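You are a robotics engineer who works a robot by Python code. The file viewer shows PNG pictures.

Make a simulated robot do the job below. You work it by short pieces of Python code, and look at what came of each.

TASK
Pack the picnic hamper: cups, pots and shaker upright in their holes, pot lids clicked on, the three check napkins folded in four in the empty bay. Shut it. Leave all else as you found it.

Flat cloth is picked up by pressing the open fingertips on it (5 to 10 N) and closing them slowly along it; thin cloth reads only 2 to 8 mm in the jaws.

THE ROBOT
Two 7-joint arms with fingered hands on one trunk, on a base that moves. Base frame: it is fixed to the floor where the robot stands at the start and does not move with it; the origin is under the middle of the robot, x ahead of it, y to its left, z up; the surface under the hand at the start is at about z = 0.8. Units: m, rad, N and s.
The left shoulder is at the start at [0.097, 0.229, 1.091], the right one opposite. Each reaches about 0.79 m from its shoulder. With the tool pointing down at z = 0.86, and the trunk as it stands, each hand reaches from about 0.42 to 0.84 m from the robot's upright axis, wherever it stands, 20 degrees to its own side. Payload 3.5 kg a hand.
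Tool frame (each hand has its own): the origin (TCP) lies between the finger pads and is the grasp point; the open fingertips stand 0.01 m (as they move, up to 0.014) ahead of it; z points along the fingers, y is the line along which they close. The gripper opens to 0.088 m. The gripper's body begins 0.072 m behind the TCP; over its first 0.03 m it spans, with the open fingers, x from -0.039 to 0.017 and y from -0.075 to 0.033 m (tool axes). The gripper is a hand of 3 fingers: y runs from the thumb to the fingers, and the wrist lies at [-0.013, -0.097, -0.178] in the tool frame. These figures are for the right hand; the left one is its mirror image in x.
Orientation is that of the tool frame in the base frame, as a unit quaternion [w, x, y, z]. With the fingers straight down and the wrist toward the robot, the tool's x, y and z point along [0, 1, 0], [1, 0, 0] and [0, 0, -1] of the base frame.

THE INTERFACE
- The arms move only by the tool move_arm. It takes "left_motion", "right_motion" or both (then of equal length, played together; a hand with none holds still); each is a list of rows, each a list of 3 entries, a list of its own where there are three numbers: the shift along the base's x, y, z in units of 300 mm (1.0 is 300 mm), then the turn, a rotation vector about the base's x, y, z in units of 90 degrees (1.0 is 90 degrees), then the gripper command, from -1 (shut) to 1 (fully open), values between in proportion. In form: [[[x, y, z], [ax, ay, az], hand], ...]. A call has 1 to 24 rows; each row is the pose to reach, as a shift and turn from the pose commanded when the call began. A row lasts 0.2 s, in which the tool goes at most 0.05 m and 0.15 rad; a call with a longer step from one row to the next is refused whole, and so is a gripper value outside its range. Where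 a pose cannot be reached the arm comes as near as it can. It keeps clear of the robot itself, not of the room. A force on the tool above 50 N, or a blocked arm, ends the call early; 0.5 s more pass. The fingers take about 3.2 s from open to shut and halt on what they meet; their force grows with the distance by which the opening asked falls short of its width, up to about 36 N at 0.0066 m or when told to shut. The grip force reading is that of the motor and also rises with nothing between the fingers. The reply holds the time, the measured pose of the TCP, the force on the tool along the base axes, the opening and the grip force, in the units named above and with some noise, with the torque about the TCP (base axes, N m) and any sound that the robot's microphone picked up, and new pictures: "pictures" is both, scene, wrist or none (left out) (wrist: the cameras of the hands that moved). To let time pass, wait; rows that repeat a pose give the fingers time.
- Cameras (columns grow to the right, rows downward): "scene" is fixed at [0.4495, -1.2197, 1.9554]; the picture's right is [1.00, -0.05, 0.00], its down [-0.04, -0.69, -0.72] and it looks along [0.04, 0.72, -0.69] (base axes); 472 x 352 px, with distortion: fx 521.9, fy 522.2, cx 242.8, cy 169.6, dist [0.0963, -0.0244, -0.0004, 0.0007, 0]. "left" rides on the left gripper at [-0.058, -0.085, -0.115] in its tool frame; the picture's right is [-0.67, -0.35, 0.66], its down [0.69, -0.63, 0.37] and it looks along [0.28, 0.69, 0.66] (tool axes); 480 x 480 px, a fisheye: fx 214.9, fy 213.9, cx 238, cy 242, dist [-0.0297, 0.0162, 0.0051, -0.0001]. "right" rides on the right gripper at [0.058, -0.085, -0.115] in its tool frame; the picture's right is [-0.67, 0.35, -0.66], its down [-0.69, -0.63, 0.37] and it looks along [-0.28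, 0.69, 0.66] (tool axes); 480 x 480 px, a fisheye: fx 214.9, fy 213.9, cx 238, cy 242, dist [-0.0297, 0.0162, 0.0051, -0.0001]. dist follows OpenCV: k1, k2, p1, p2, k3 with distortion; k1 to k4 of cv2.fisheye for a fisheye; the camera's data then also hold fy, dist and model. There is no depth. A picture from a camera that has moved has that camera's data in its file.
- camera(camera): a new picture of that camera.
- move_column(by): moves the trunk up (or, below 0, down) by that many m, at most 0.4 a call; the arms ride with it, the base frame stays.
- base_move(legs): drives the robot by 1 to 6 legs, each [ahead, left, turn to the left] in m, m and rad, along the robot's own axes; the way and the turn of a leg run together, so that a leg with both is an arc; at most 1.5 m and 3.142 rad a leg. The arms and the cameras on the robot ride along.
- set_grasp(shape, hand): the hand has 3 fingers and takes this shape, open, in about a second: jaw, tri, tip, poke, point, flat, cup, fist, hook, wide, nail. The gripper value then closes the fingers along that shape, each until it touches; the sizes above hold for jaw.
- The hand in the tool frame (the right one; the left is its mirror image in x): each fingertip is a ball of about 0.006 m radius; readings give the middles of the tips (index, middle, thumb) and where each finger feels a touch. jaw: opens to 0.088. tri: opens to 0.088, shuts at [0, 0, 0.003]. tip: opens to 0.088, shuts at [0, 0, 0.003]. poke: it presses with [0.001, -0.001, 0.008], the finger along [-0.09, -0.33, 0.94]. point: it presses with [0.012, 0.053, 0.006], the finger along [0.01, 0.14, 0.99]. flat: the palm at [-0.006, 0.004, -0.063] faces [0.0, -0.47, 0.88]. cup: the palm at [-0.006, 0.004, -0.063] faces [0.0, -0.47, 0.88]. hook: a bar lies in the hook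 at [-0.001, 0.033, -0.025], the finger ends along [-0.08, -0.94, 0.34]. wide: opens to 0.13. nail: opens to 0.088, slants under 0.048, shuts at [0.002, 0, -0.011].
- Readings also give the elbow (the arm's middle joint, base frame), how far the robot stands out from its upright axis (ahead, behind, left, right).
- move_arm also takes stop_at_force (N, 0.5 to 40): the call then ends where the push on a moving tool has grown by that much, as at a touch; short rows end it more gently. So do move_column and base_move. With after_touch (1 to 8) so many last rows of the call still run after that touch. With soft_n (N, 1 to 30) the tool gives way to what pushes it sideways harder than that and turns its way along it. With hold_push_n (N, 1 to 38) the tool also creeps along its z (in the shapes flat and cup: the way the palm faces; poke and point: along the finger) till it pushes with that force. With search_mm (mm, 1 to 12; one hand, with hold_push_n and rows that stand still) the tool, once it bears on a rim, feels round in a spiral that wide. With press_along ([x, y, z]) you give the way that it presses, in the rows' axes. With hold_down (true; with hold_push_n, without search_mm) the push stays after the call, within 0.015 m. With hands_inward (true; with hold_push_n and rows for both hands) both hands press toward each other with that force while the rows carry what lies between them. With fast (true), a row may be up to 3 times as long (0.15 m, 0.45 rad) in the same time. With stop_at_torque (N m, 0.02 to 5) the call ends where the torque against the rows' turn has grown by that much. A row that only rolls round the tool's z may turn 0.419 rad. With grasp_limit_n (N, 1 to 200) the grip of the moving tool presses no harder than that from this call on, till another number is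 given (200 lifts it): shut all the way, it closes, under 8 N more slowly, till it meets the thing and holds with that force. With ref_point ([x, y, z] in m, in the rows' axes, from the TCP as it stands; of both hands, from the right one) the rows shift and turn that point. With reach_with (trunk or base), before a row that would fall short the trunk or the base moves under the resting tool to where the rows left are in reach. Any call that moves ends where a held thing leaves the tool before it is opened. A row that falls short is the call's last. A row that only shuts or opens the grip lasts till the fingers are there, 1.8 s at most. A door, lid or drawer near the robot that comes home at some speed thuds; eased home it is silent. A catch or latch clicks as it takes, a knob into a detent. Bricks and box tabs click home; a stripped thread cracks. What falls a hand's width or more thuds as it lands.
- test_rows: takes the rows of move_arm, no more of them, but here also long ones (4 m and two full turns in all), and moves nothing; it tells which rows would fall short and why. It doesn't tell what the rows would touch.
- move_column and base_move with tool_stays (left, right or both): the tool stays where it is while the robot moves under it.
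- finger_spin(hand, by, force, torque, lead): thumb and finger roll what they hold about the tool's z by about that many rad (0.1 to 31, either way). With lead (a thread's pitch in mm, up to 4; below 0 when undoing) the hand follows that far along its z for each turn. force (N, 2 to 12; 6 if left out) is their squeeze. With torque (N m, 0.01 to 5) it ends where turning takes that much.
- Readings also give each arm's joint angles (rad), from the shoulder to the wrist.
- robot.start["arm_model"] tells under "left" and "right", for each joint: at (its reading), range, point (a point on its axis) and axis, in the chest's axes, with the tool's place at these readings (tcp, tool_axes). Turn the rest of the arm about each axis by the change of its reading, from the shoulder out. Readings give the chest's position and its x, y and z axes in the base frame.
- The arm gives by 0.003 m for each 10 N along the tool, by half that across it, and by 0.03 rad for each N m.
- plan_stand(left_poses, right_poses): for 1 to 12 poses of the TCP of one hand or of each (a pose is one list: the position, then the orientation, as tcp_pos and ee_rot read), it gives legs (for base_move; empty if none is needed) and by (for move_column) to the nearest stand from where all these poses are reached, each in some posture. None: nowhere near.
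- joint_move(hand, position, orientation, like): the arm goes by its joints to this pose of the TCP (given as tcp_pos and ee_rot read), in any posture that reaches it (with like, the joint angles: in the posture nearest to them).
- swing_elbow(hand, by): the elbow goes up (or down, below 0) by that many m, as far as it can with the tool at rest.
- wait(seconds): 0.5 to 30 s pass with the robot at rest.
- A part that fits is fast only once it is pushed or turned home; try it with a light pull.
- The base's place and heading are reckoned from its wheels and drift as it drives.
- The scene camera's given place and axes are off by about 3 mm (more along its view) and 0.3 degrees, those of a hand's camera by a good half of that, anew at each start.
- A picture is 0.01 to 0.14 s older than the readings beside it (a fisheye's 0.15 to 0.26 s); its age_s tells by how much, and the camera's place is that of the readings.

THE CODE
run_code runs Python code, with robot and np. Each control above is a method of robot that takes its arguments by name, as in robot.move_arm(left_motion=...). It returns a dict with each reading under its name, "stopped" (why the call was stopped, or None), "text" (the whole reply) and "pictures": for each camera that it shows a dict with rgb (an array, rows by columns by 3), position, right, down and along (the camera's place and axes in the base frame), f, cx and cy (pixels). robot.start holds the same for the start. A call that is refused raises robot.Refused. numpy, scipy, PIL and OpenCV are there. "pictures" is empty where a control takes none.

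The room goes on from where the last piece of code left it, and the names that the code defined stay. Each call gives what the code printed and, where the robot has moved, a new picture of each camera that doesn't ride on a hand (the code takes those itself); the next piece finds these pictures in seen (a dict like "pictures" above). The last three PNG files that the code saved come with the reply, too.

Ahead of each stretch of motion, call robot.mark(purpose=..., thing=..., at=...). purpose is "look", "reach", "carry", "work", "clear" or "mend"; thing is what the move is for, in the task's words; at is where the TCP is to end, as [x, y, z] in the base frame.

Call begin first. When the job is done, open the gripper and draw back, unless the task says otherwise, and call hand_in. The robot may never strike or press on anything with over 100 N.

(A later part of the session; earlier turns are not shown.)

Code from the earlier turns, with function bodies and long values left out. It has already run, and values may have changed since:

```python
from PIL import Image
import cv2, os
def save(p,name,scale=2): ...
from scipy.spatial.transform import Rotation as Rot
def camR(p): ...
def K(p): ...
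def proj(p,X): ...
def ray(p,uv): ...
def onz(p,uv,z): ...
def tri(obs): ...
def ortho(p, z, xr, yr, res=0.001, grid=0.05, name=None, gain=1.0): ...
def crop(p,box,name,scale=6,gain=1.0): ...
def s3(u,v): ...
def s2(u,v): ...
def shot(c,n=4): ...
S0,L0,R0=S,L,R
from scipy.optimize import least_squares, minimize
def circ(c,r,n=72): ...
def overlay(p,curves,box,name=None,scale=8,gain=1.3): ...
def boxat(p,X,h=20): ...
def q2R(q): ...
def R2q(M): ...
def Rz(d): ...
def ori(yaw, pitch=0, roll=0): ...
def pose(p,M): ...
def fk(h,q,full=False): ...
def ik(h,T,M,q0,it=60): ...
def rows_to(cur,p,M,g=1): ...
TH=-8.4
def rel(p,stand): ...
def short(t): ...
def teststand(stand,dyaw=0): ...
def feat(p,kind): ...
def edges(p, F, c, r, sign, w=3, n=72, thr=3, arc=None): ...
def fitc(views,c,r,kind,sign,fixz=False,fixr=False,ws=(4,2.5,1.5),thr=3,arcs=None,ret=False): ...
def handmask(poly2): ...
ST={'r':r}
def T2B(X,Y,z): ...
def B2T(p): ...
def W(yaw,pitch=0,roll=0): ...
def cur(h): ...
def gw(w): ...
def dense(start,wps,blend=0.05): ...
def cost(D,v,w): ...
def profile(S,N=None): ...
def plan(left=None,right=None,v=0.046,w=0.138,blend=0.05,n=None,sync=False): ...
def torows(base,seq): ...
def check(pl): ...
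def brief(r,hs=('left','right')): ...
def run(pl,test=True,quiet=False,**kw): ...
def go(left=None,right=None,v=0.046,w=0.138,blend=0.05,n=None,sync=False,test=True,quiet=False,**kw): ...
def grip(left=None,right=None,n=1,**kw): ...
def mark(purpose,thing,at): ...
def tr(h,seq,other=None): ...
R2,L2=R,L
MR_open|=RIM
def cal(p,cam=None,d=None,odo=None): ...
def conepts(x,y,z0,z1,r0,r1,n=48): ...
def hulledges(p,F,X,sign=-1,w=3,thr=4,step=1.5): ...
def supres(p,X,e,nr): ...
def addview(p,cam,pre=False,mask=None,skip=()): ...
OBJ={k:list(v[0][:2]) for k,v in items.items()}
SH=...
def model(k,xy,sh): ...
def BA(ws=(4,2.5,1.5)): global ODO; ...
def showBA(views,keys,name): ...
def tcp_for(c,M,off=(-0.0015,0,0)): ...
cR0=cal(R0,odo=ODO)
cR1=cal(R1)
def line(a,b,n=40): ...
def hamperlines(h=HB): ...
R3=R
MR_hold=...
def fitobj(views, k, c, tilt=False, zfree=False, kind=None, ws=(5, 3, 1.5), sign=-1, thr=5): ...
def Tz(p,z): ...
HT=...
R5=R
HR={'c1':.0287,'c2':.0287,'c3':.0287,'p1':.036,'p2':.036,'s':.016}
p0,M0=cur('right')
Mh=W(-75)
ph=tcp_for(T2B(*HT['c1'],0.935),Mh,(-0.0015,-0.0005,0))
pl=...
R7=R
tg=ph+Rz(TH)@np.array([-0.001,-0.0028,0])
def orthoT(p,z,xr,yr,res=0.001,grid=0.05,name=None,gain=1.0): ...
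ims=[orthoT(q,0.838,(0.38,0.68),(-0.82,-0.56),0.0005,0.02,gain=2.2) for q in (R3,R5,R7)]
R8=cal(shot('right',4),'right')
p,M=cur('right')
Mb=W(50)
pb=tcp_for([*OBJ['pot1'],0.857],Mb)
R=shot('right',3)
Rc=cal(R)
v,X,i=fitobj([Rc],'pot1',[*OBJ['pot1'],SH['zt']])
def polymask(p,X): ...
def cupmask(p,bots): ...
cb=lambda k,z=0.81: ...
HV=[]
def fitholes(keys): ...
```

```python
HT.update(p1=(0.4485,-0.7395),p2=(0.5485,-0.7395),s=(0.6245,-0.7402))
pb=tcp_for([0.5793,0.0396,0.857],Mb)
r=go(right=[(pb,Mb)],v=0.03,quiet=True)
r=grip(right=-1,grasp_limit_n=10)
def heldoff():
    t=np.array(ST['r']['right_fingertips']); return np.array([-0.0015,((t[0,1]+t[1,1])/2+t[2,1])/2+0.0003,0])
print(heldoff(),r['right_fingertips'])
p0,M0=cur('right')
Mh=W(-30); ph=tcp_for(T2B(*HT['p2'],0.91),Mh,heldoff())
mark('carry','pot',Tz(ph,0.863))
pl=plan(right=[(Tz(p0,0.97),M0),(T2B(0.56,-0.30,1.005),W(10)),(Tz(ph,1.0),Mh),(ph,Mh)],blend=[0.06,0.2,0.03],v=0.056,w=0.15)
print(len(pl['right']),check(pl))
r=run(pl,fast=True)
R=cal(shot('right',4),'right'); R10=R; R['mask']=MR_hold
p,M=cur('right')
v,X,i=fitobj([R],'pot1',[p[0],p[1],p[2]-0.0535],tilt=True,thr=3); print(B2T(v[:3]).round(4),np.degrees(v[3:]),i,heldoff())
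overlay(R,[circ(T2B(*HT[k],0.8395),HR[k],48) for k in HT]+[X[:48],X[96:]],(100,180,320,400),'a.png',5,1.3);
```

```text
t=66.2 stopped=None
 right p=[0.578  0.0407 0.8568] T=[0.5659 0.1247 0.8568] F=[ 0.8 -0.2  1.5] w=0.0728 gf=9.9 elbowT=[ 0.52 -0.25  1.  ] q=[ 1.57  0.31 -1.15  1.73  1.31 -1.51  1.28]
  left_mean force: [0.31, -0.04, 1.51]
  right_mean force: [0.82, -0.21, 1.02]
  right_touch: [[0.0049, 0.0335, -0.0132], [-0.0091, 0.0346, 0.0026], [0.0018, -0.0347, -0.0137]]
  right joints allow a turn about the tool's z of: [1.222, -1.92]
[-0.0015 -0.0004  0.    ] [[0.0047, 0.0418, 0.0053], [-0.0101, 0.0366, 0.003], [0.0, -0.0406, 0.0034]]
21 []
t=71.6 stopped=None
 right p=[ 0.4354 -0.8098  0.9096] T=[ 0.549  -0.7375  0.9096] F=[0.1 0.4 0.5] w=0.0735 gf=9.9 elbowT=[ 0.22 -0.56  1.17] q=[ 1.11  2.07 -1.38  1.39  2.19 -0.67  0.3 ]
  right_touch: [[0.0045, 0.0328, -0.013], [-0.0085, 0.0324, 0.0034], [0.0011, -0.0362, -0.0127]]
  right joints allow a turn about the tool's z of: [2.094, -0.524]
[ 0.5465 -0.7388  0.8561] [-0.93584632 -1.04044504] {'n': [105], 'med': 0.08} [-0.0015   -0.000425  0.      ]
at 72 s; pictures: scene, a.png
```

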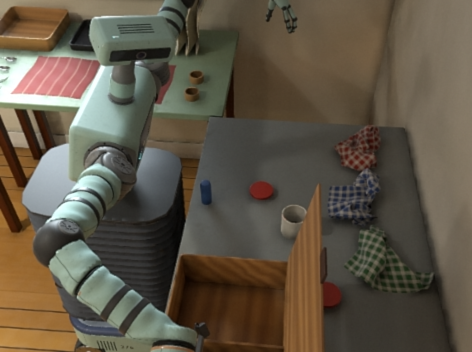

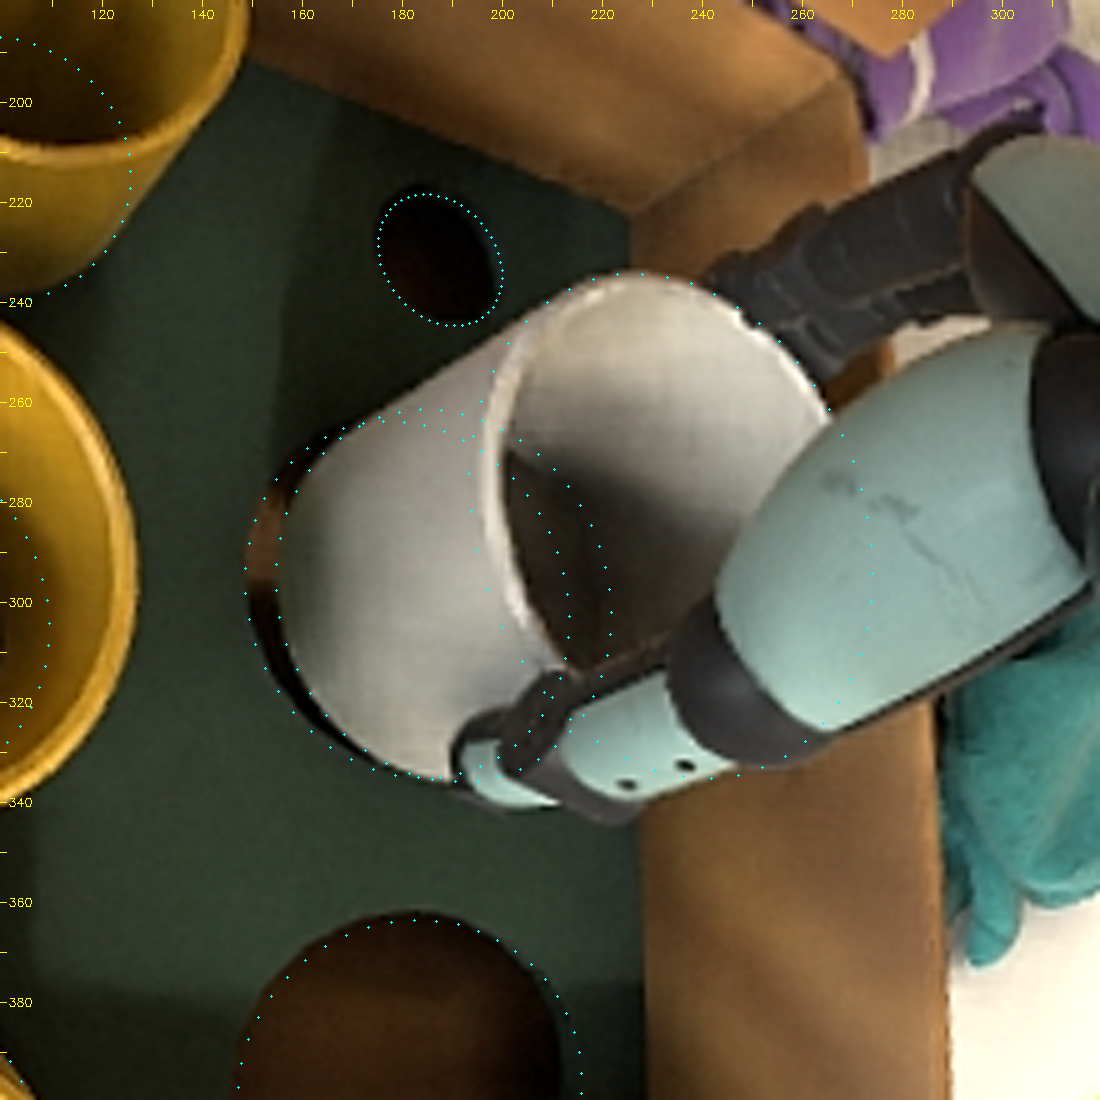

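```python
def holeoff(q,keys,arcs=None):
    # shift (table frame) of the holes as seen in this one picture
    d=np.zeros(2)
    for w in (3.5,2):
        E=[edges(q,feat(q,'green'),T2B(HT[k][0]+d[0],HT[k][1]+d[1],0.837),HR[k]-0.0005,1,w,thr=3) for k in keys]
        E=[ray(q,e) if len(e) else np.zeros((0,3)) for e in E]
        def f(d):
            o=[]
            for k,e in zip(keys,E):
                c=T2B(HT[k][0]+d[0],HT[k][1]+d[1],0.838)
                o.append((np.maximum(*[np.hypot(*((q['position']+e*((z-q['position'][2])/e[:,2])[:,None])[:,:2]-c[:2]).T) for z in (0.8396,0.8346)])-HR[k])*1000)
            return np.concatenate(o)
        s=least_squares(f,d,loss='cauchy',f_scale=0.4,x_scale=0.001); d=s.x
    return d,[len(e) for e in E],np.median(abs(s.fun)).round(2)
HR.update(p1=0.036,p2=0.036,s=0.0165,c1=0.0293,c2=0.0293,c3=0.0293)
q=dict(R); q['mask']=R['mask']|polymask(R,X)
for ks in (['p1'],['s'],['p1','s']): print(ks,holeoff(q,ks))
d=holeoff(q,['p1','s'])[0]
dT=np.array(HT['p2'])+d-B2T(v[:3])[:2]; print(dT)
assert np.linalg.norm(dT)<0.005
tg=p+T2B(*dT,0)
r=go(right=[(Tz(tg,0.902),Mh),(Tz(tg,0.858),Mh)],v=0.008,blend=0.004,stop_at_force=5)
R=cal(shot('right',3),'right'); crop(R,(100,180,320,400),'a.png',4,1.3);
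```

```text
['p1'] (array([0.00167061, 0.00114591]), [72], np.float64(0.17))
['s'] (array([0.00130484, 0.0005123 ]), [70], np.float64(0.37))
['p1', 's'] (array([0.00164078, 0.00093513]), [72, 71], np.float64(0.33))
[0.00362063 0.00027308]
t=74.7 stopped=stopped in row 9 (right hand): the force on the tool changed by as much as was asked; the commanded pose now lies on the row's line, as far along as the tool got
 right p=[ 0.4393 -0.8099  0.8626] T=[ 0.5529 -0.737   0.8626] F=[-1.2  0.3  3.1] w=0.0731 gf=9.9 elbowT=[ 0.24 -0.56  1.16] q=[ 1.05  2.   -1.43  1.38  2.15 -0.53  0.27]
  right_touch: [[0.005, 0.0333, -0.0124], [-0.0076, 0.0327, 0.0035], [0.0006, -0.0364, -0.0132]]
  right joints allow a turn about the tool's z of: [0.0, 0.0]
  stopped in row 9 (right hand): the force on the tool changed by as much as was asked; the commanded pose now lies on the row's line, as far along as the tool got
at 75 s; pictures: scene, a.png
```

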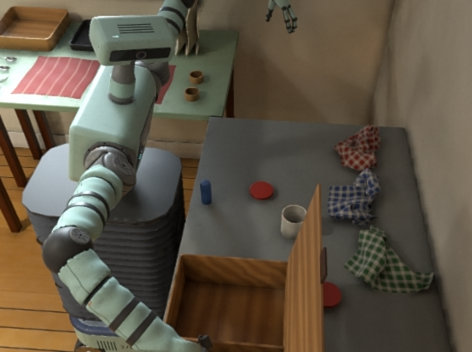

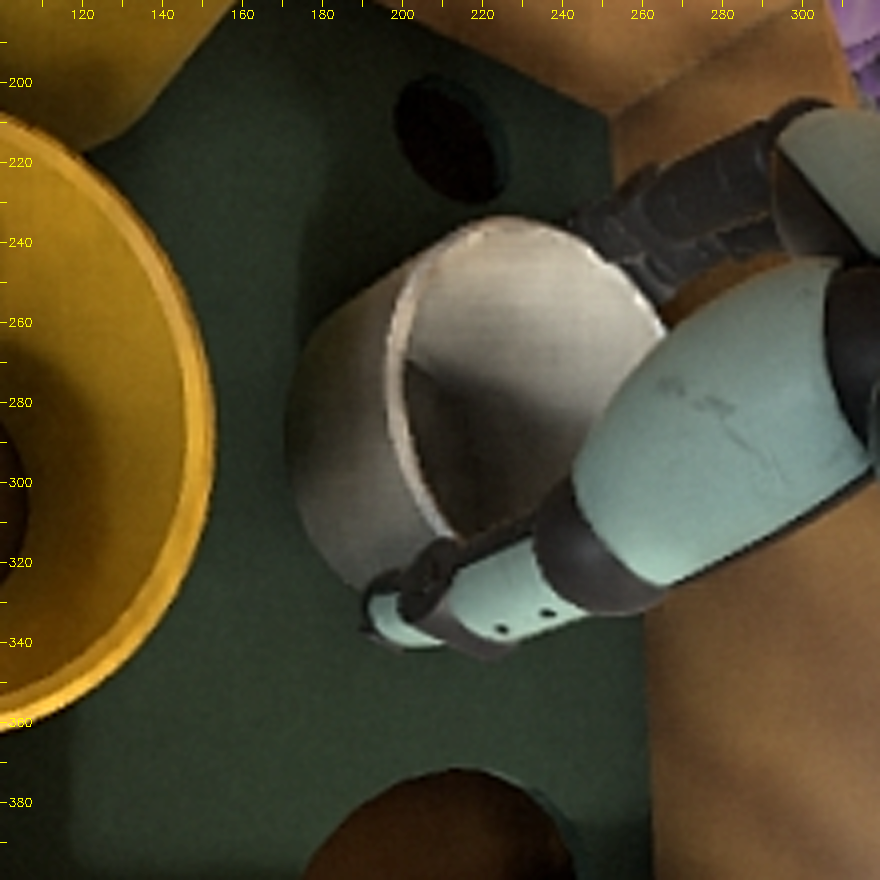

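```python
p,M=cur('right')
mark('clear','pot',Tz(p,0.94))
r=grip(right=gw(0.084))
Mb=W(10); pb=tcp_for([*OBJ['pot2'],0.858],Mb,(-0.002,0,0))
mark('reach','pot',pb)
r=go(right=[(Tz(p,0.965),M),(T2B(0.575,-0.36,0.975),W(0),1.0),(Tz(pb,0.95),Mb),(Tz(pb,0.905),Mb)],blend=[0.035,0.08,0.03],v=0.0495,w=0.146)
R=shot('right',3); R['cam']='right'; R11=R; Rc=cal(R); Rc['mask']=MR_open
v,X,i=fitobj([Rc],'pot2',[*OBJ['pot2'],SH['zt']]); print(v.round(4),OBJ['pot2'],i)
overlay(Rc,[X[:48],X[96:]],(0,0,480,480),'a.png',2,1.4);
```

```text
t=79.8 stopped=None
 right p=[ 0.4392 -0.8103  0.8616] T=[ 0.5529 -0.7374  0.8616] F=[-1.3  0.3  0.8] w=0.0773 gf=0.1 elbowT=[ 0.24 -0.56  1.16] q=[ 1.05  2.   -1.43  1.38  2.15 -0.53  0.27]
  left_mean force: [0.48, 0.79, 2.36]
  right_mean force: [-1.35, 0.47, 1.18]
  right_touch: [[0.0047, 0.0322, -0.014], -, [0.0007, -0.0367, -0.0148]]
  right joints allow a turn about the tool's z of: [0.0, 0.0]
Traceback (most recent call last):
  File "code29", line 7, in <module>
    r=go(right=[(Tz(p,0.965),M),(T2B(0.575,-0.36,0.975),W(0),1.0),(Tz(pb,0.95),Mb),(Tz(pb,0.905),Mb)],blend=[0.035,0.08,0.03],v=0.0495,w=0.146)
  File "code11", line 73, in go
    return run(plan(left,right,v,w,blend,n,sync),test,quiet,**kw)
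  File "code11", line 67, in run
    r=robot.move_arm(**{h+'_motion':torows(base[h],pl[h][a:b]) for h in pl},**kw); ST['r']=r
Refused: row 4 steps farther than a row can; nothing moved
at 81 s; pictures: scene
```

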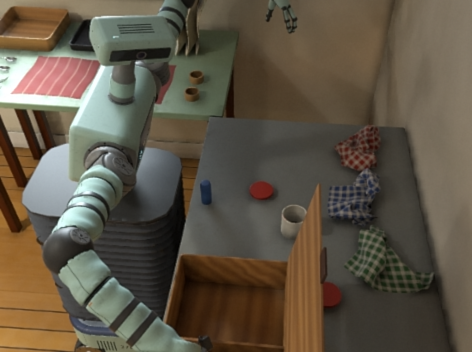

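```python
print(r['right_fingertips'])
r=grip(right=1.0)
print(r['right_fingertips'])
R=cal(shot('right',3),'right'); crop(R,(100,180,320,400),'a.png',4,1.3);
```

```text
[[0.0048, 0.0432, 0.0038], [-0.0086, 0.0421, 0.003], [0.0006, -0.0459, 0.0017]]
t=84.4 stopped=None
 right p=[ 0.4392 -0.8103  0.8615] T=[ 0.5529 -0.7374  0.8615] F=[-1.5  0.5  0.4] w=0.0812 gf=0.0 elbowT=[ 0.24 -0.56  1.16] q=[ 1.05  2.   -1.43  1.38  2.15 -0.53  0.27]
  left_mean force: [0.52, 0.74, 2.31]
  right_mean force: [-1.5, 0.52, 0.52]
  right joints allow a turn about the tool's z of: [0.0, 0.0]
[[0.0056, 0.049, 0.0024], [-0.0091, 0.049, 0.0044], [-0.0004, -0.05, 0.0009]]
at 86 s; pictures: scene, a.png
```

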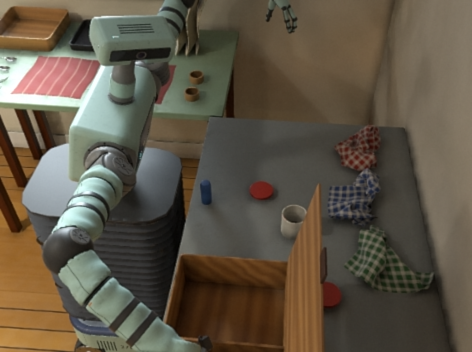

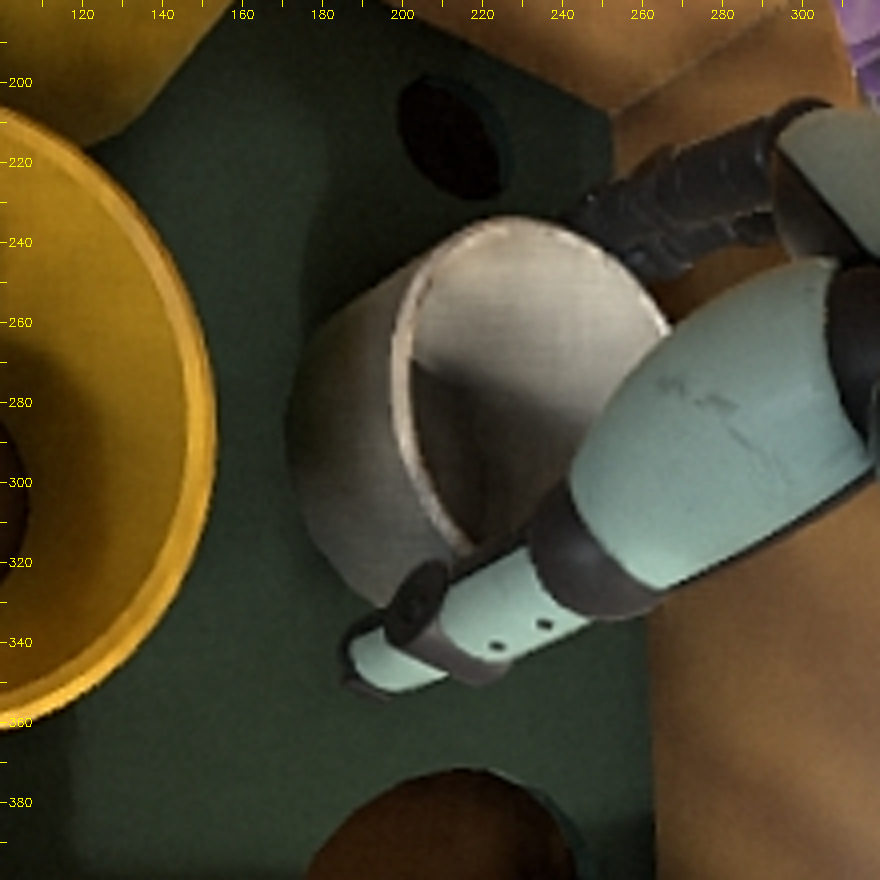

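```python
_plan0=plan
def plan(left=None,right=None,v=0.046,w=0.138,blend=0.05,n=None,sync=False):
    while True:
        pl=_plan0(left,right,v,w,blend,n,sync); ok=True
        for h in pl:
            seq=[cur(h)]+pl[h]
            dp=max(np.linalg.norm(a[0]-b[0]) for a,b in zip(seq,seq[1:])); da=max(Rot.from_matrix(a[1]@b[1].T).magnitude() for a,b in zip(seq,seq[1:]))
            if v<=0.05 and w<0.15 and (dp>0.0497 or da>0.149): ok=False
        if ok: return pl
        n=len(next(iter(pl.values())))+1
p,M=cur('right')
Mb=W(10); pb=tcp_for([*OBJ['pot2'],0.863],Mb,(-0.002,0,0))
mark('reach','pot',pb)
r=go(right=[(Tz(p,0.965),M),(T2B(0.575,-0.36,0.975),W(0),1.0),(Tz(pb,0.95),Mb),(Tz(pb,0.905),Mb)],blend=[0.035,0.08,0.03],v=0.048,w=0.146)
R=shot('right',3); R['cam']='right'; R11=R; Rc=cal(R); Rc['mask']=MR_open
v,X,i=fitobj([Rc],'pot2',[*OBJ['pot2'],SH['zt']]); print(v.round(4),OBJ['pot2'],i)
overlay(Rc,[X[:48],X[96:]],(0,0,480,480),'a.png',2,1.4);
```

```text
t=91.3 stopped=None
 right p=[ 0.6421 -0.2747  0.9051] T=[ 0.6753 -0.178   0.9051] F=[0.1 0.9 1.1] w=0.0812 gf=0.1 elbowT=[ 0.45 -0.46  1.04] q=[ 1.4   1.07 -0.93  2.01  1.49 -1.67  1.56]
  right joints allow a turn about the tool's z of: [1.047, -2.094]
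[ 0.6431 -0.2762  0.8019  0.     -0.    ] [ 0.64181305 -0.27608556] {'n': [139], 'med': 0.12}
at 93 s; pictures: scene, a.png
```

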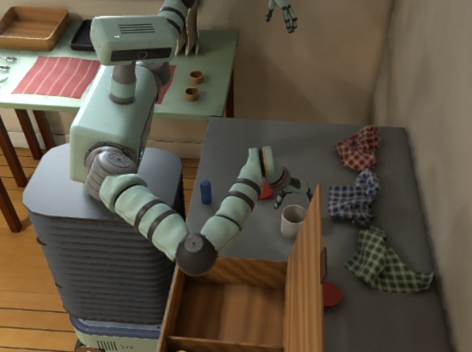

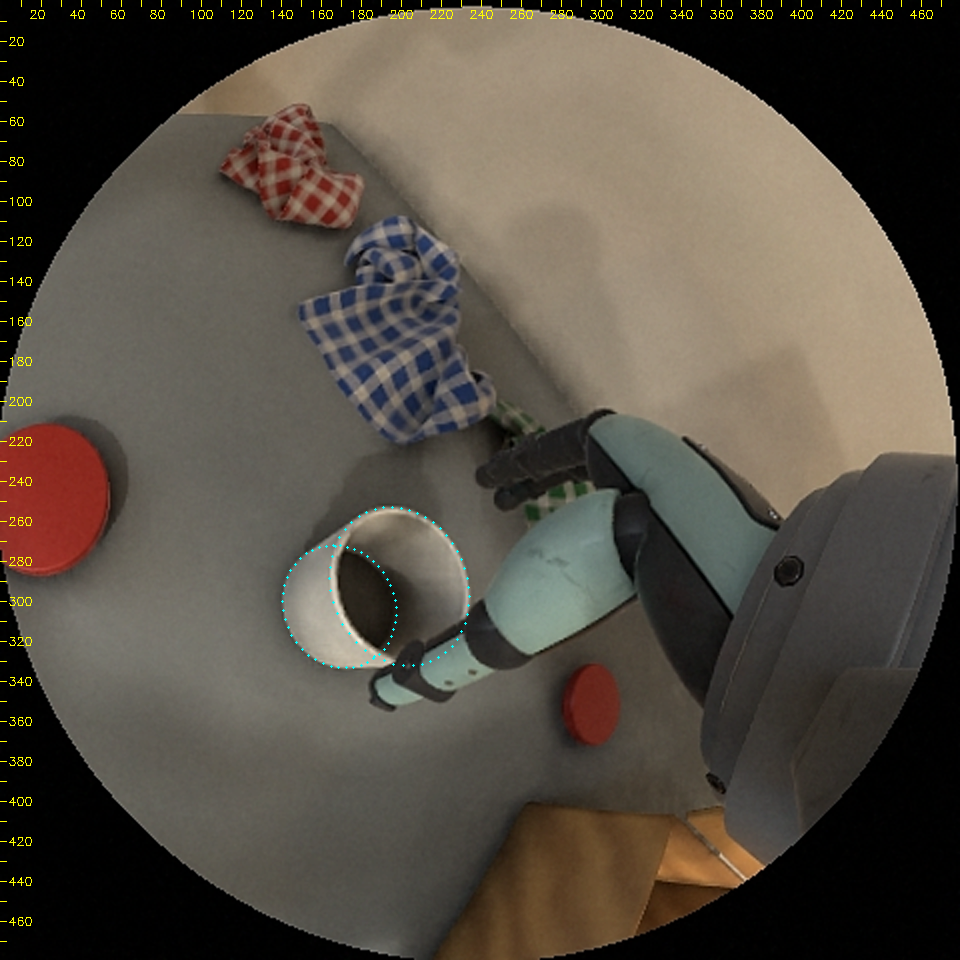

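```python
pb=tcp_for([0.6425,-0.2761,0.863],Mb,(-0.002,0,0))
r=go(right=[(pb,Mb)],v=0.03)
r=grip(right=-1,grasp_limit_n=10)
print(heldoff(),r['right_fingertips'])
p0,M0=cur('right')
Mh=W(-43); ph=tcp_for(T2B(*HT['p1'],0.915),Mh,heldoff()+[-0.001,0,0])
mark('carry','pot',Tz(ph,0.869))
pl=plan(right=[(Tz(p0,0.99),M0),(T2B(0.57,-0.38,1.01),W(-5)),(Tz(ph,1.005),Mh),(ph,Mh)],blend=[0.06,0.1,0.025],v=0.048,w=0.146)
print(len(pl['right']),check(pl))
r=run(pl)
R=cal(shot('right',4),'right'); R12=R; R['mask']=MR_hold
p,M=cur('right')
v,X,i=fitobj([R],'pot1',[p[0],p[1],p[2]-0.0595],tilt=True,thr=3); print(B2T(v[:3]).round(4),np.degrees(v[3:]),i,heldoff())
overlay(R,[circ(T2B(*HT[k],0.8395),HR[k],48) for k in HT]+[X[:48],X[96:]],(100,140,340,380),'a.png',5,1.3);
q=dict(R); q['mask']=R['mask']|polymask(R,X); print(holeoff(q,['p1']))
```

```text
t=96.2 stopped=None
 right p=[ 0.6422 -0.2744  0.8628] T=[ 0.6754 -0.1776  0.8628] F=[ 0.2 -1.   1.6] w=0.0812 gf=0.0 elbowT=[ 0.45 -0.46  1.02] q=[ 1.31  1.04 -0.96  2.    1.35 -1.61  1.55]
  right joints allow a turn about the tool's z of: [1.047, -2.443]
t=98.5 stopped=None
 right p=[ 0.6421 -0.2743  0.8636] T=[ 0.6753 -0.1776  0.8636] F=[ 0.  -0.9  2.9] w=0.0721 gf=10.7 elbowT=[ 0.45 -0.46  1.02] q=[ 1.31  1.04 -0.96  2.    1.35 -1.61  1.55]
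  left_mean force: [0.52, 1.47, 1.51]
  right_mean force: [0.12, -0.95, 1.79]
  right_touch: [[0.0042, 0.0333, 0.0039], [-0.0075, 0.0321, 0.0051], [0.0014, -0.0362, -0.0071]]
  right joints allow a turn about the tool's z of: [1.047, -2.443]
[-0.0015 -0.003   0.    ] [[0.0051, 0.0364, 0.0031], [-0.0108, 0.0356, 0.0038], [-0.0002, -0.0426, 0.0033]]
19 []
t=103.4 stopped=None
 right p=[ 0.3393 -0.7976  0.9143] T=[ 0.4522 -0.7395  0.9143] F=[-0.4 -0.3  1.2] w=0.0696 gf=10.3 elbowT=[ 0.15 -0.53  1.2 ] q=[ 1.26  2.33 -1.61  1.66  1.96 -0.61  0.61]
  right_touch: [[0.0037, 0.0322, 0.0039], [-0.0077, 0.0298, 0.0031], [0.0012, -0.0377, -0.0073]]
  right joints allow a turn about the tool's z of: [1.745, -1.222]
[ 0.4481 -0.7375  0.8548] [-0.5096495  -0.24002836] {'n': [123], 'med': 0.09} [-0.0015   -0.003575  0.      ]
(array([0.00108488, 0.00076563]), [6], np.float64(0.24))
at 103 s; pictures: scene, a.png
```

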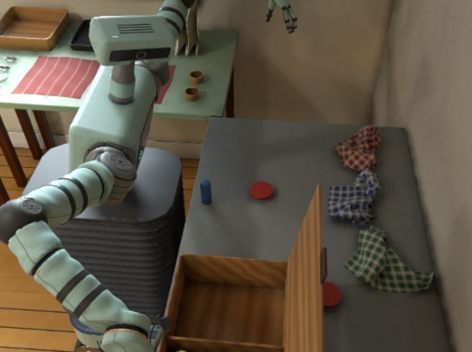

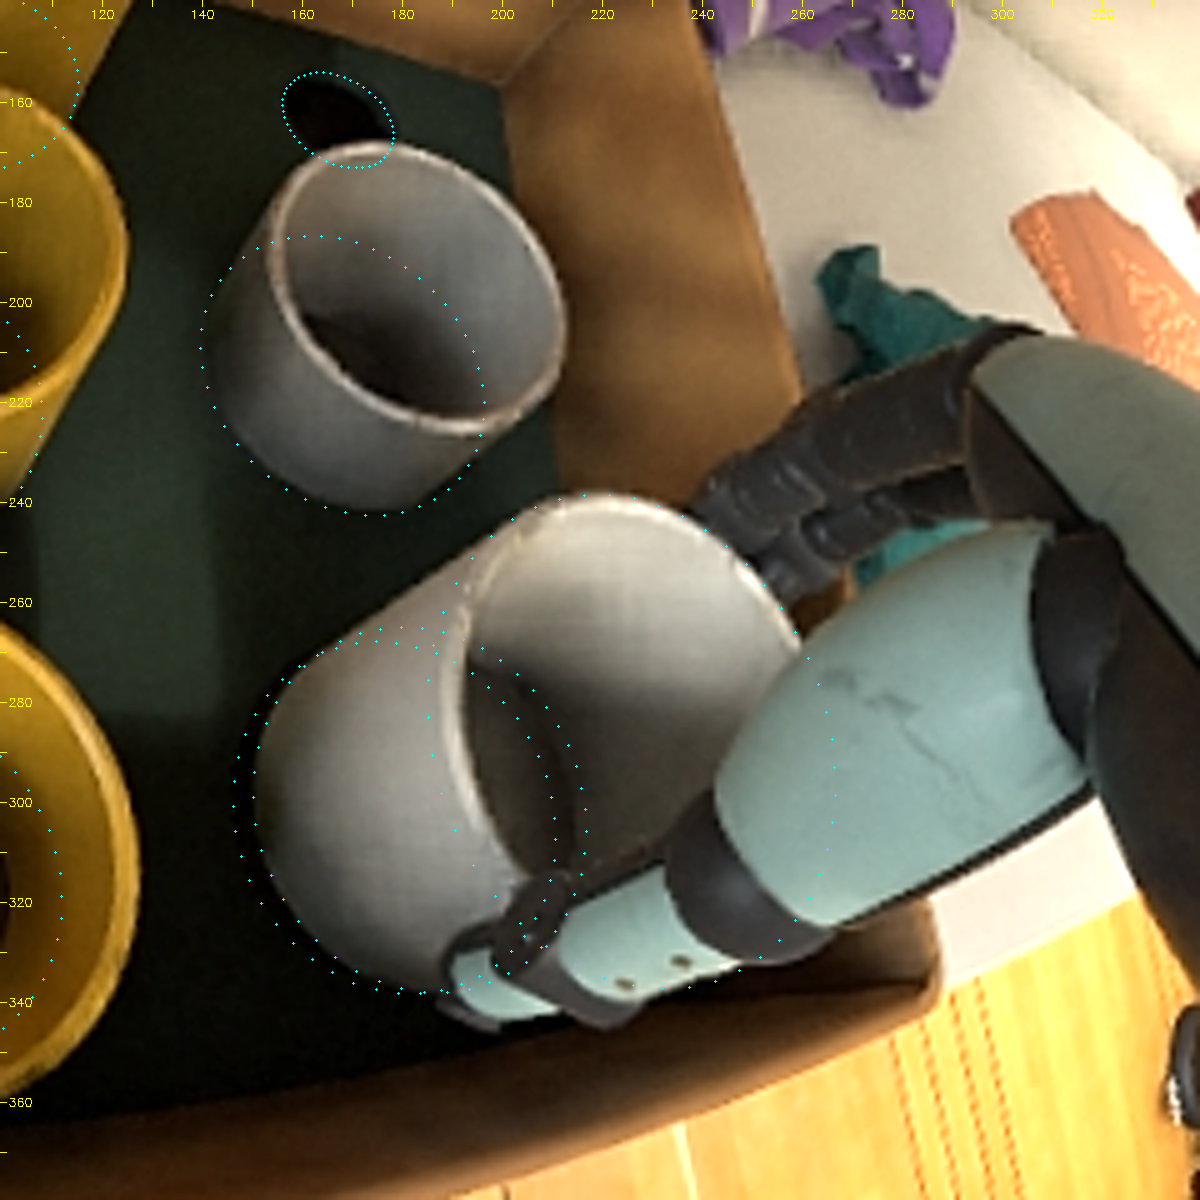

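```python
tg=p+T2B(0.0016,-0.0012,0)
r=go(right=[(Tz(tg,0.906),Mh),(Tz(tg,0.864),Mh)],v=0.008,blend=0.004,stop_at_force=5)
p,M=cur('right')
assert p[2]<0.872
mark('clear','pot',Tz(p,0.94))
r=grip(right=1.0)
print(r['right_fingertips'])
R=cal(shot('right',3),'right'); R13=R; crop(R,(100,140,340,380),'a.png',4,1.5);
Mb=W(90); pb=tcp_for([*OBJ['shaker'],0.862],Mb,(-0.002,0,0))
pl=plan(right=[(Tz(p,0.97),M),(T2B(0.56,-0.38,0.985),W(15),gw(0.07)),(T2B(0.47,-0.16,0.965),W(75)),(Tz(pb,0.94),Mb,gw(0.052)),(Tz(pb,0.905),Mb)],blend=[0.035,0.12,0.1,0.03],v=0.048,w=0.146)
print(len(pl['right']),check(pl))
```

```text
t=106.3 stopped=stopped in row 8 (right hand): the force on the tool changed by as much as was asked; the commanded pose now lies on the row's line, as far along as the tool got
 right p=[ 0.3403 -0.7985  0.8687] T=[ 0.4533 -0.7402  0.8687] F=[0.3 0.7 2.1] w=0.0700 gf=10.1 elbowT=[ 0.17 -0.54  1.19] q=[ 1.19  2.26 -1.69  1.67  1.82 -0.43  0.68]
  right_touch: [[0.0048, 0.0317, 0.0039], [-0.0077, 0.0313, 0.0028], [-0.0002, -0.0367, -0.0069]]
  right joints allow a turn about the tool's z of: [0.0, 0.0]
  stopped in row 8 (right hand): the force on the tool changed by as much as was asked; the commanded pose now lies on the row's line, as far along as the tool got
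t=108.1 stopped=None
 right p=[ 0.3413 -0.7989  0.8679] T=[ 0.4543 -0.7405  0.8679] F=[-0.2  1.2  1.2] w=0.0823 gf=0.1 elbowT=[ 0.17 -0.54  1.19] q=[ 1.19  2.26 -1.69  1.67  1.82 -0.43  0.68]
  left_mean force: [1.26, 0.52, 1.92]
  right_mean force: [-0.09, 1.04, 1.51]
  right joints allow a turn about the tool's z of: [0.0, 0.0]
[[0.0047, 0.0493, 0.0021], [-0.01, 0.0501, 0.0035], [0.0008, -0.0497, 0.0013]]
22 ['right hand would fall short: row 21, 22 (row 21: joint 4, 6 at its end (1 is at the shoulder); short by 0.032 m and 0.07 rad; another posture of the arm reaches the last pose; with reach_with the robot looks for a place from which the rows are in reach)']
at 108 s; pictures: scene, a.png
```

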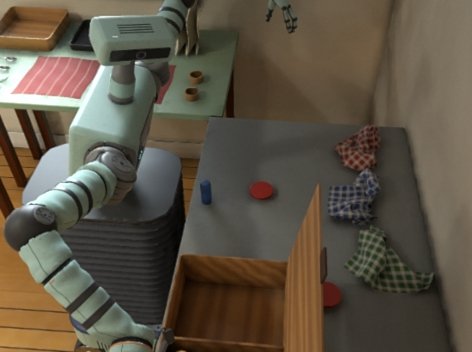

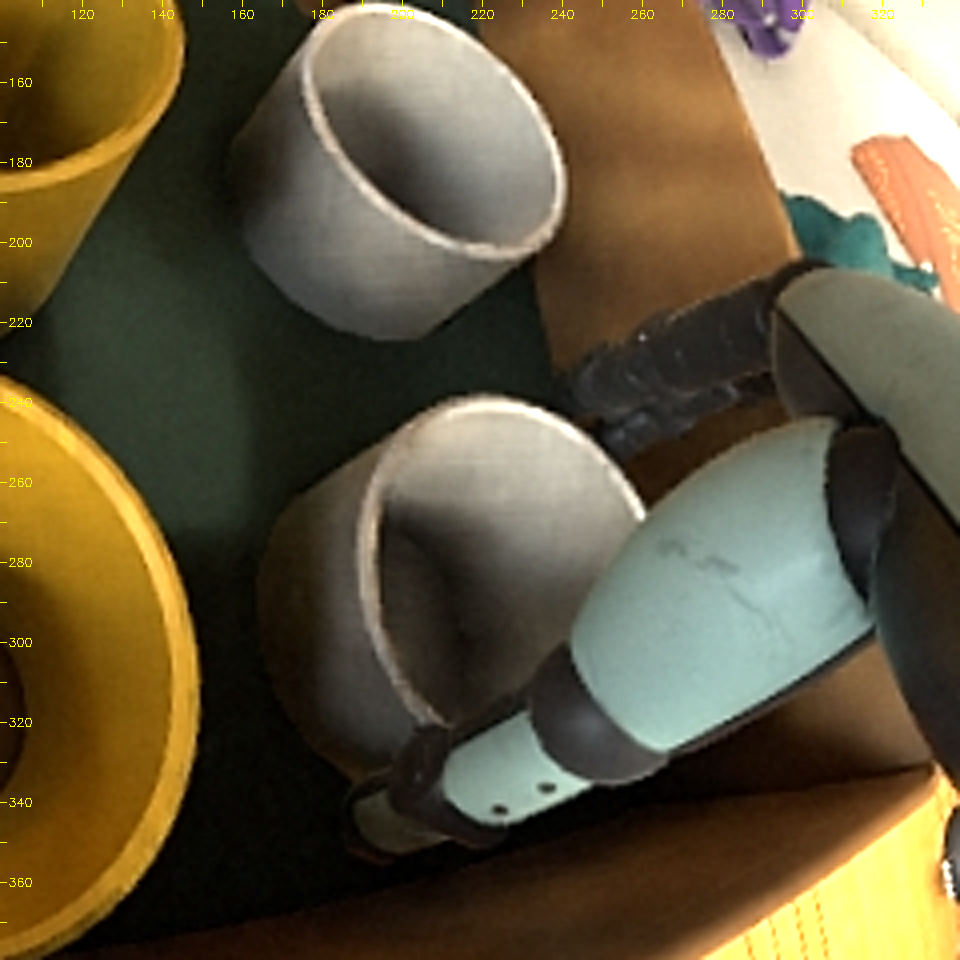

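```python
p,M=cur('right')
for yaw in (60,75,100,110,120,135):
    Mb=W(yaw); pb=tcp_for([*OBJ['shaker'],0.862],Mb,(-0.002,0,0))
    pl=plan(right=[(Tz(p,0.97),M),(T2B(0.56,-0.38,0.985),W(20),gw(0.07)),(T2B(0.49,-0.14,0.965),W(yaw-15)),(Tz(pb,0.94),Mb,gw(0.052)),(pb,Mb)],blend=[0.035,0.12,0.1,0.03],v=0.048,w=0.146)
    print(yaw,len(pl['right']),[s[:170] for s in check(pl)])
```

```text
60 20 ['right hand would fall short: row 17, 18, 19, 20 (row 17: joint 4 at its end (1 is at the shoulder); short by 0.011 m and 0.017 rad; the last pose is in reach with the tru']
75 21 ['right hand would fall short: row 18, 19, 20, 21 (row 18: joint 4 at its end (1 is at the shoulder); short by 0.044 m and 0.122 rad; the last pose is in reach with the tru']
100 23 []
110 25 []
120 26 []
135 27 []
at 108 s; pictures: scene
```

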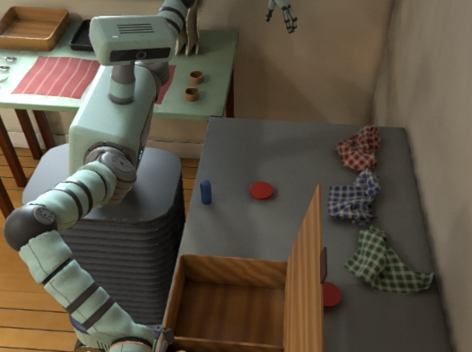

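```python
yaw=103;Mb=W(yaw); pb=tcp_for([*OBJ['shaker'],0.862],Mb,(-0.002,0,0))
mark('reach','shaker',pb)
r=go(right=[(Tz(p,0.97),M),(T2B(0.56,-0.38,0.99),W(20),gw(0.07)),(T2B(0.49,-0.14,0.97),W(yaw-15)),(Tz(pb,0.945),Mb,gw(0.052)),(Tz(pb,0.91),Mb)],blend=[0.035,0.12,0.1,0.03],v=0.048,w=0.146)
R=shot('right',3); R['cam']='right'; R14=R; Rc=cal(R); Rc['mask']=MR_open|MR_hold
v,X,i=fitobj([Rc],'shaker',[*OBJ['shaker'],SH['zt']]); print(v.round(4),OBJ['shaker'],i)
overlay(Rc,[X[:48:2],X[96::2]],(0,0,480,480),'a.png',2,1.4);
```

```text
t=113.2 stopped=None
 right p=[ 0.3951 -0.1487  0.9098] T=[ 0.4126 -0.0894  0.9098] F=[-0.4 -0.5  1.8] w=0.0528 gf=0.1 elbowT=[ 0.45 -0.47  1.08] q=[ 1.54  1.15 -1.09  2.51  2.02 -1.1   0.18]
  right joints allow a turn about the tool's z of: [0.0, -1.396]
[ 0.397  -0.151   0.8042  0.     -0.    ] [ 0.39776927 -0.14909121] {'n': [86], 'med': 0.14}
at 113 s; pictures: scene, a.png
```

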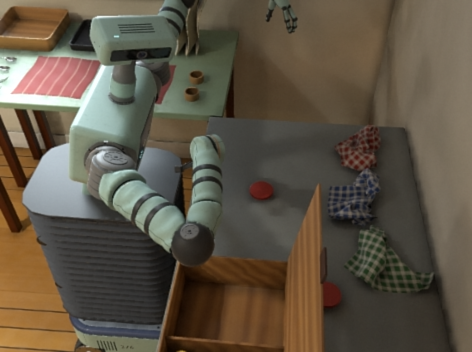

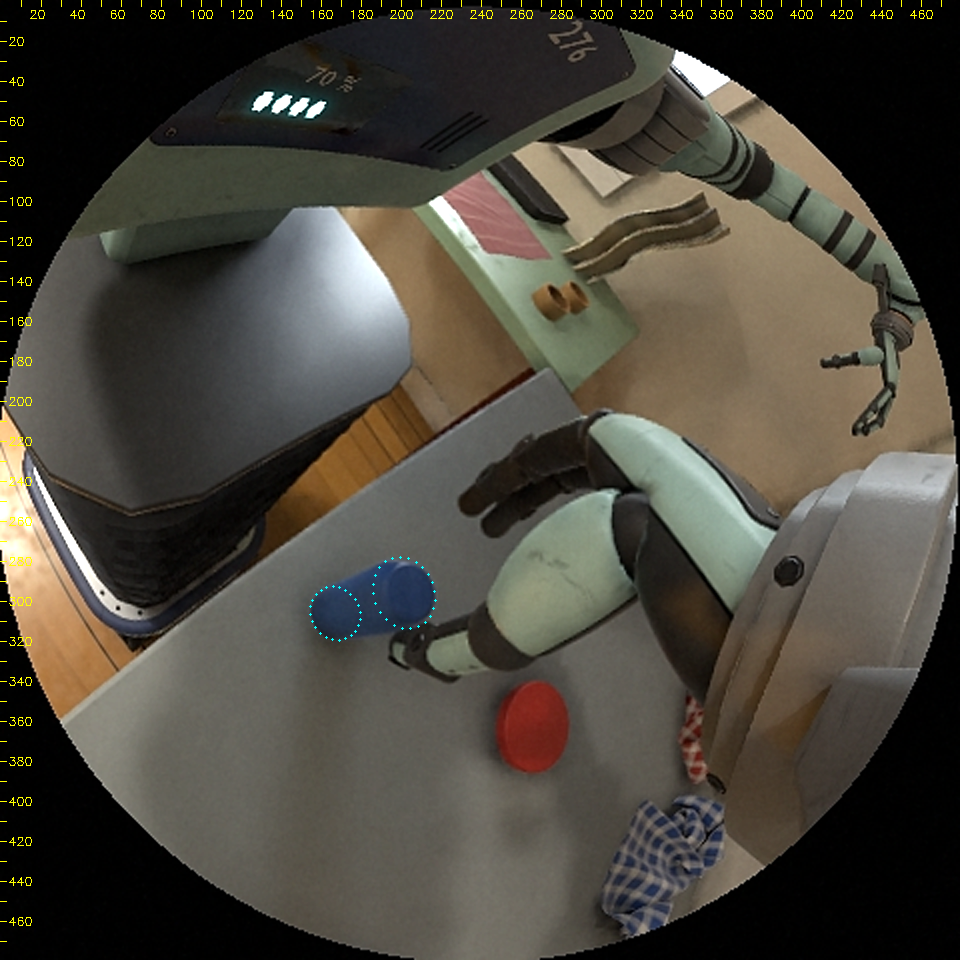

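```python
p,M=cur('right')
def toolray(q,uv,x,pose=None):
    p,M=pose or cur('right'); o=M.T@(q['position']-p); d=M.T@ray(q,uv)[0]; return (o+d*(x-o[0])/d[0]).round(4)
print(ST['r']['right_fingertips'])
crop(Rc,(170,190,340,370),'b.png',6,2.0)
for nm,uv,x in [('itip',(235.5,250),0.005),('dip',(248,240),0.006),('pip',(263,228),0.008),('pip',(263,228),0.012),('mcp',(297,221),0.012),('mtip',(247,261),-0.009),('thumb ip',(211,325),0),('thumb mcp',(245,318),0),('thumb mcp',(245,318),0.005)]:
    print(nm,toolray(Rc,uv,x))
crop(S0 ,(130,130,220,200),'a.png',10,1.3);
```

```text
[[0.0049, 0.0321, 0.0038], [-0.009, 0.032, 0.0026], [0.0003, -0.0309, 0.0034]]
itip [0.005  0.0337 0.0033]
dip [ 0.006   0.0372 -0.0109]
pip [ 0.008   0.039  -0.0283]
pip [ 0.012   0.0293 -0.0352]
mcp [ 0.012   0.0144 -0.0665]
mtip [-0.009   0.0338  0.0031]
thumb ip [ 0.     -0.036  -0.0065]
thumb mcp [ 0.     -0.0344 -0.036 ]
thumb mcp [ 0.005  -0.0385 -0.0429]
at 113 s; pictures: b.png, a.png
```

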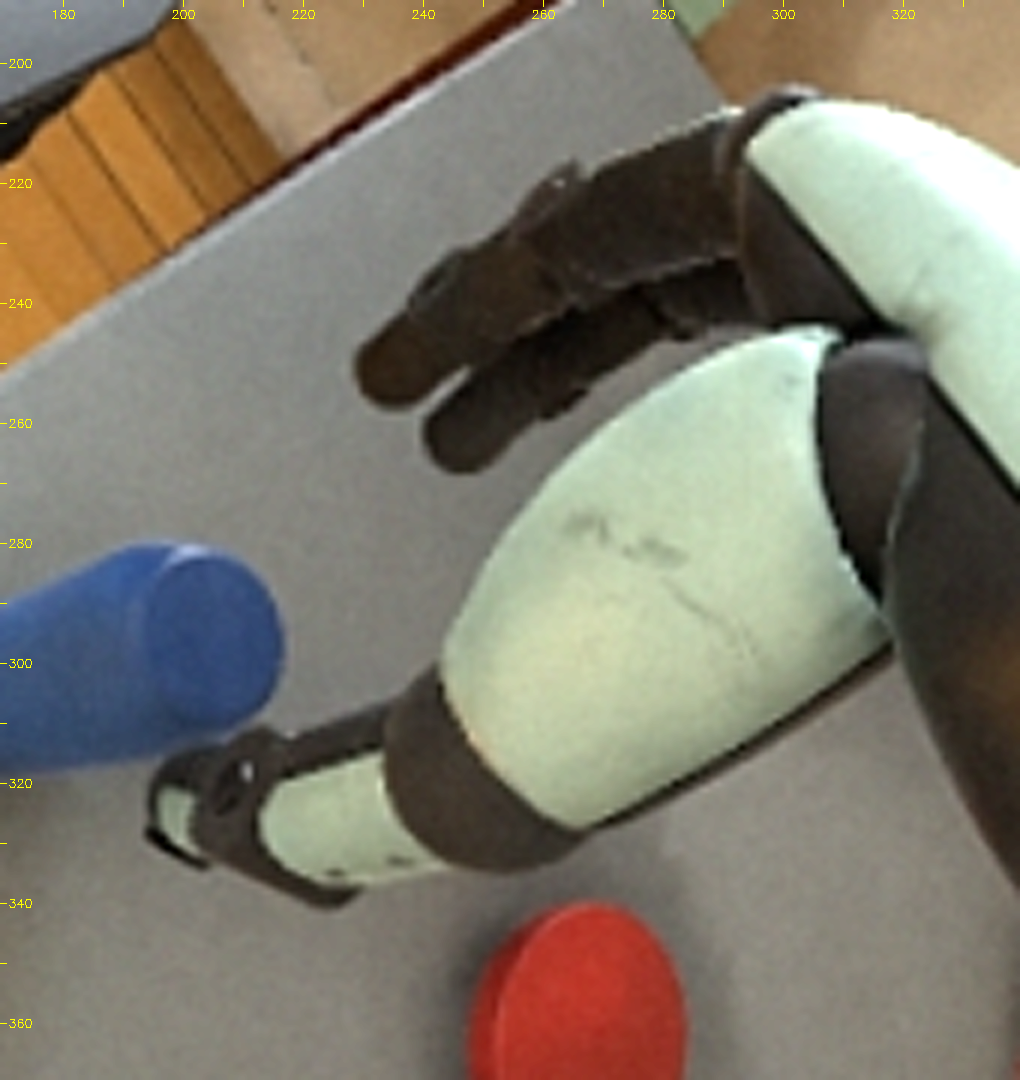

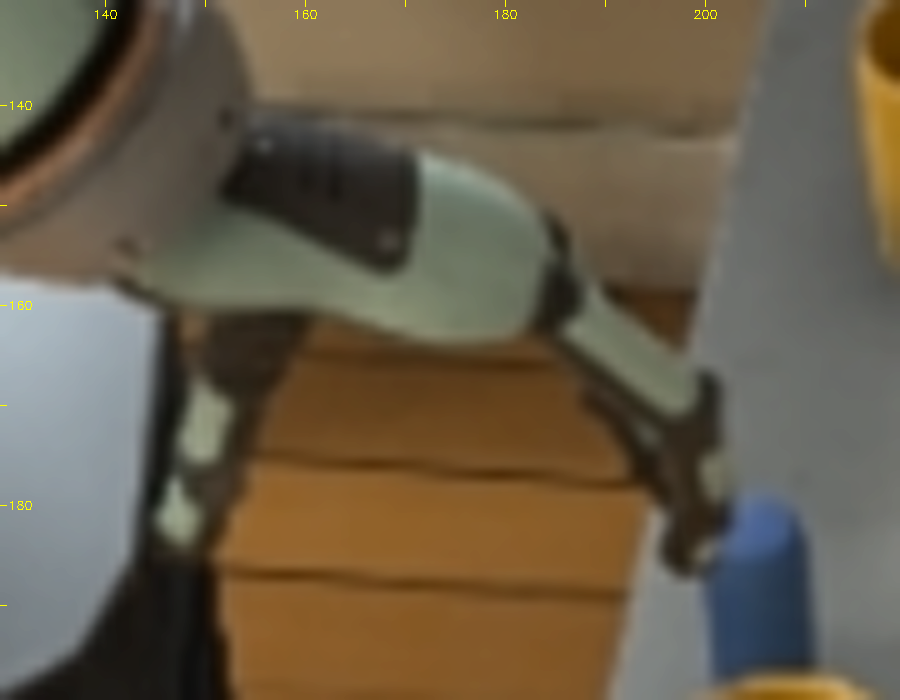

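```python
Mb=W(103,0,10); pb=tcp_for([0.3972,-0.1503,0.861],Mb,(-0.002,0,0))
r=go(right=[(Tz(pb,0.885),W(103,0,8)),(pb,Mb,gw(0.046))],v=0.025,blend=0.01)
r=grip(right=-1,grasp_limit_n=10)
print(heldoff(),r['right_fingertips'])
p0,M0=cur('right')
Mh=W(-65,0,10); ph=tcp_for(T2B(*HT['s'],0.915),Mh,heldoff()+[-0.0005,0,0])
mark('carry','shaker',Tz(ph,0.867))
pl=plan(right=[(p0+[0,0,0.04],M0),(T2B(0.49,-0.15,0.97),W(85,0,10)),(T2B(0.57,-0.40,1.01),W(10,0,10)),(Tz(ph,1.0)+T2B(-0.01,0,0),Mh),(ph,Mh)],blend=[0.02,0.08,0.1,0.03],v=0.056,w=0.16)
print(len(pl['right']),check(pl))
r=run(pl,fast=True)
R=cal(shot('right',4),'right'); R15=R
crop(R,(120,180,320,380),'a.png',5,1.6);
```

```text
t=114.5 stopped=None
 right p=[ 0.3951 -0.1504  0.8615] T=[ 0.4128 -0.0911  0.8615] F=[ 0.4 -1.2 -0.3] w=0.0427 gf=0.2 elbowT=[ 0.45 -0.46  1.05] q=[ 1.43  1.08 -1.18  2.38  2.07 -1.12  0.07]
  right joints allow a turn about the tool's z of: [0.349, -1.222]
t=116.5 stopped=None
 right p=[ 0.3954 -0.1505  0.8614] T=[ 0.4131 -0.0911  0.8614] F=[ 0.2 -0.8 -0.1] w=0.0255 gf=7.2 elbowT=[ 0.46 -0.46  1.05] q=[ 1.43  1.08 -1.18  2.38  2.07 -1.12  0.07]
  left_mean force: [0.76, 0.85, 2.25]
  right_mean force: [0.23, -0.86, -0.09]
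  right_touch: [[0.003, 0.0141, 0.0024], [-0.0082, 0.0155, 0.0041], [-0.0009, -0.0152, 0.0017]]
  right joints allow a turn about the tool's z of: [0.349, -1.222]
[-0.0015   -0.000825  0.      ] [[0.0048, 0.0174, 0.0036], [-0.0089, 0.0191, 0.0038], [0.0, -0.0205, 0.0014]]
23 []
t=122.2 stopped=None
 right p=[ 0.5124 -0.8242  0.9152] T=[ 0.6273 -0.7405  0.9152] F=[-0.9  1.  -0.4] w=0.0238 gf=7.3 elbowT=[ 0.28 -0.56  1.13] q=[ 1.07  1.82 -1.08  1.22  1.71 -1.04  1.38]
  right_touch: [[0.0034, 0.0143, 0.0035], [-0.0078, 0.015, 0.0032], [-0.0016, -0.0148, 0.0027]]
  right joints allow a turn about the tool's z of: [1.047, -1.222]
at 122 s; pictures: scene, a.png
```

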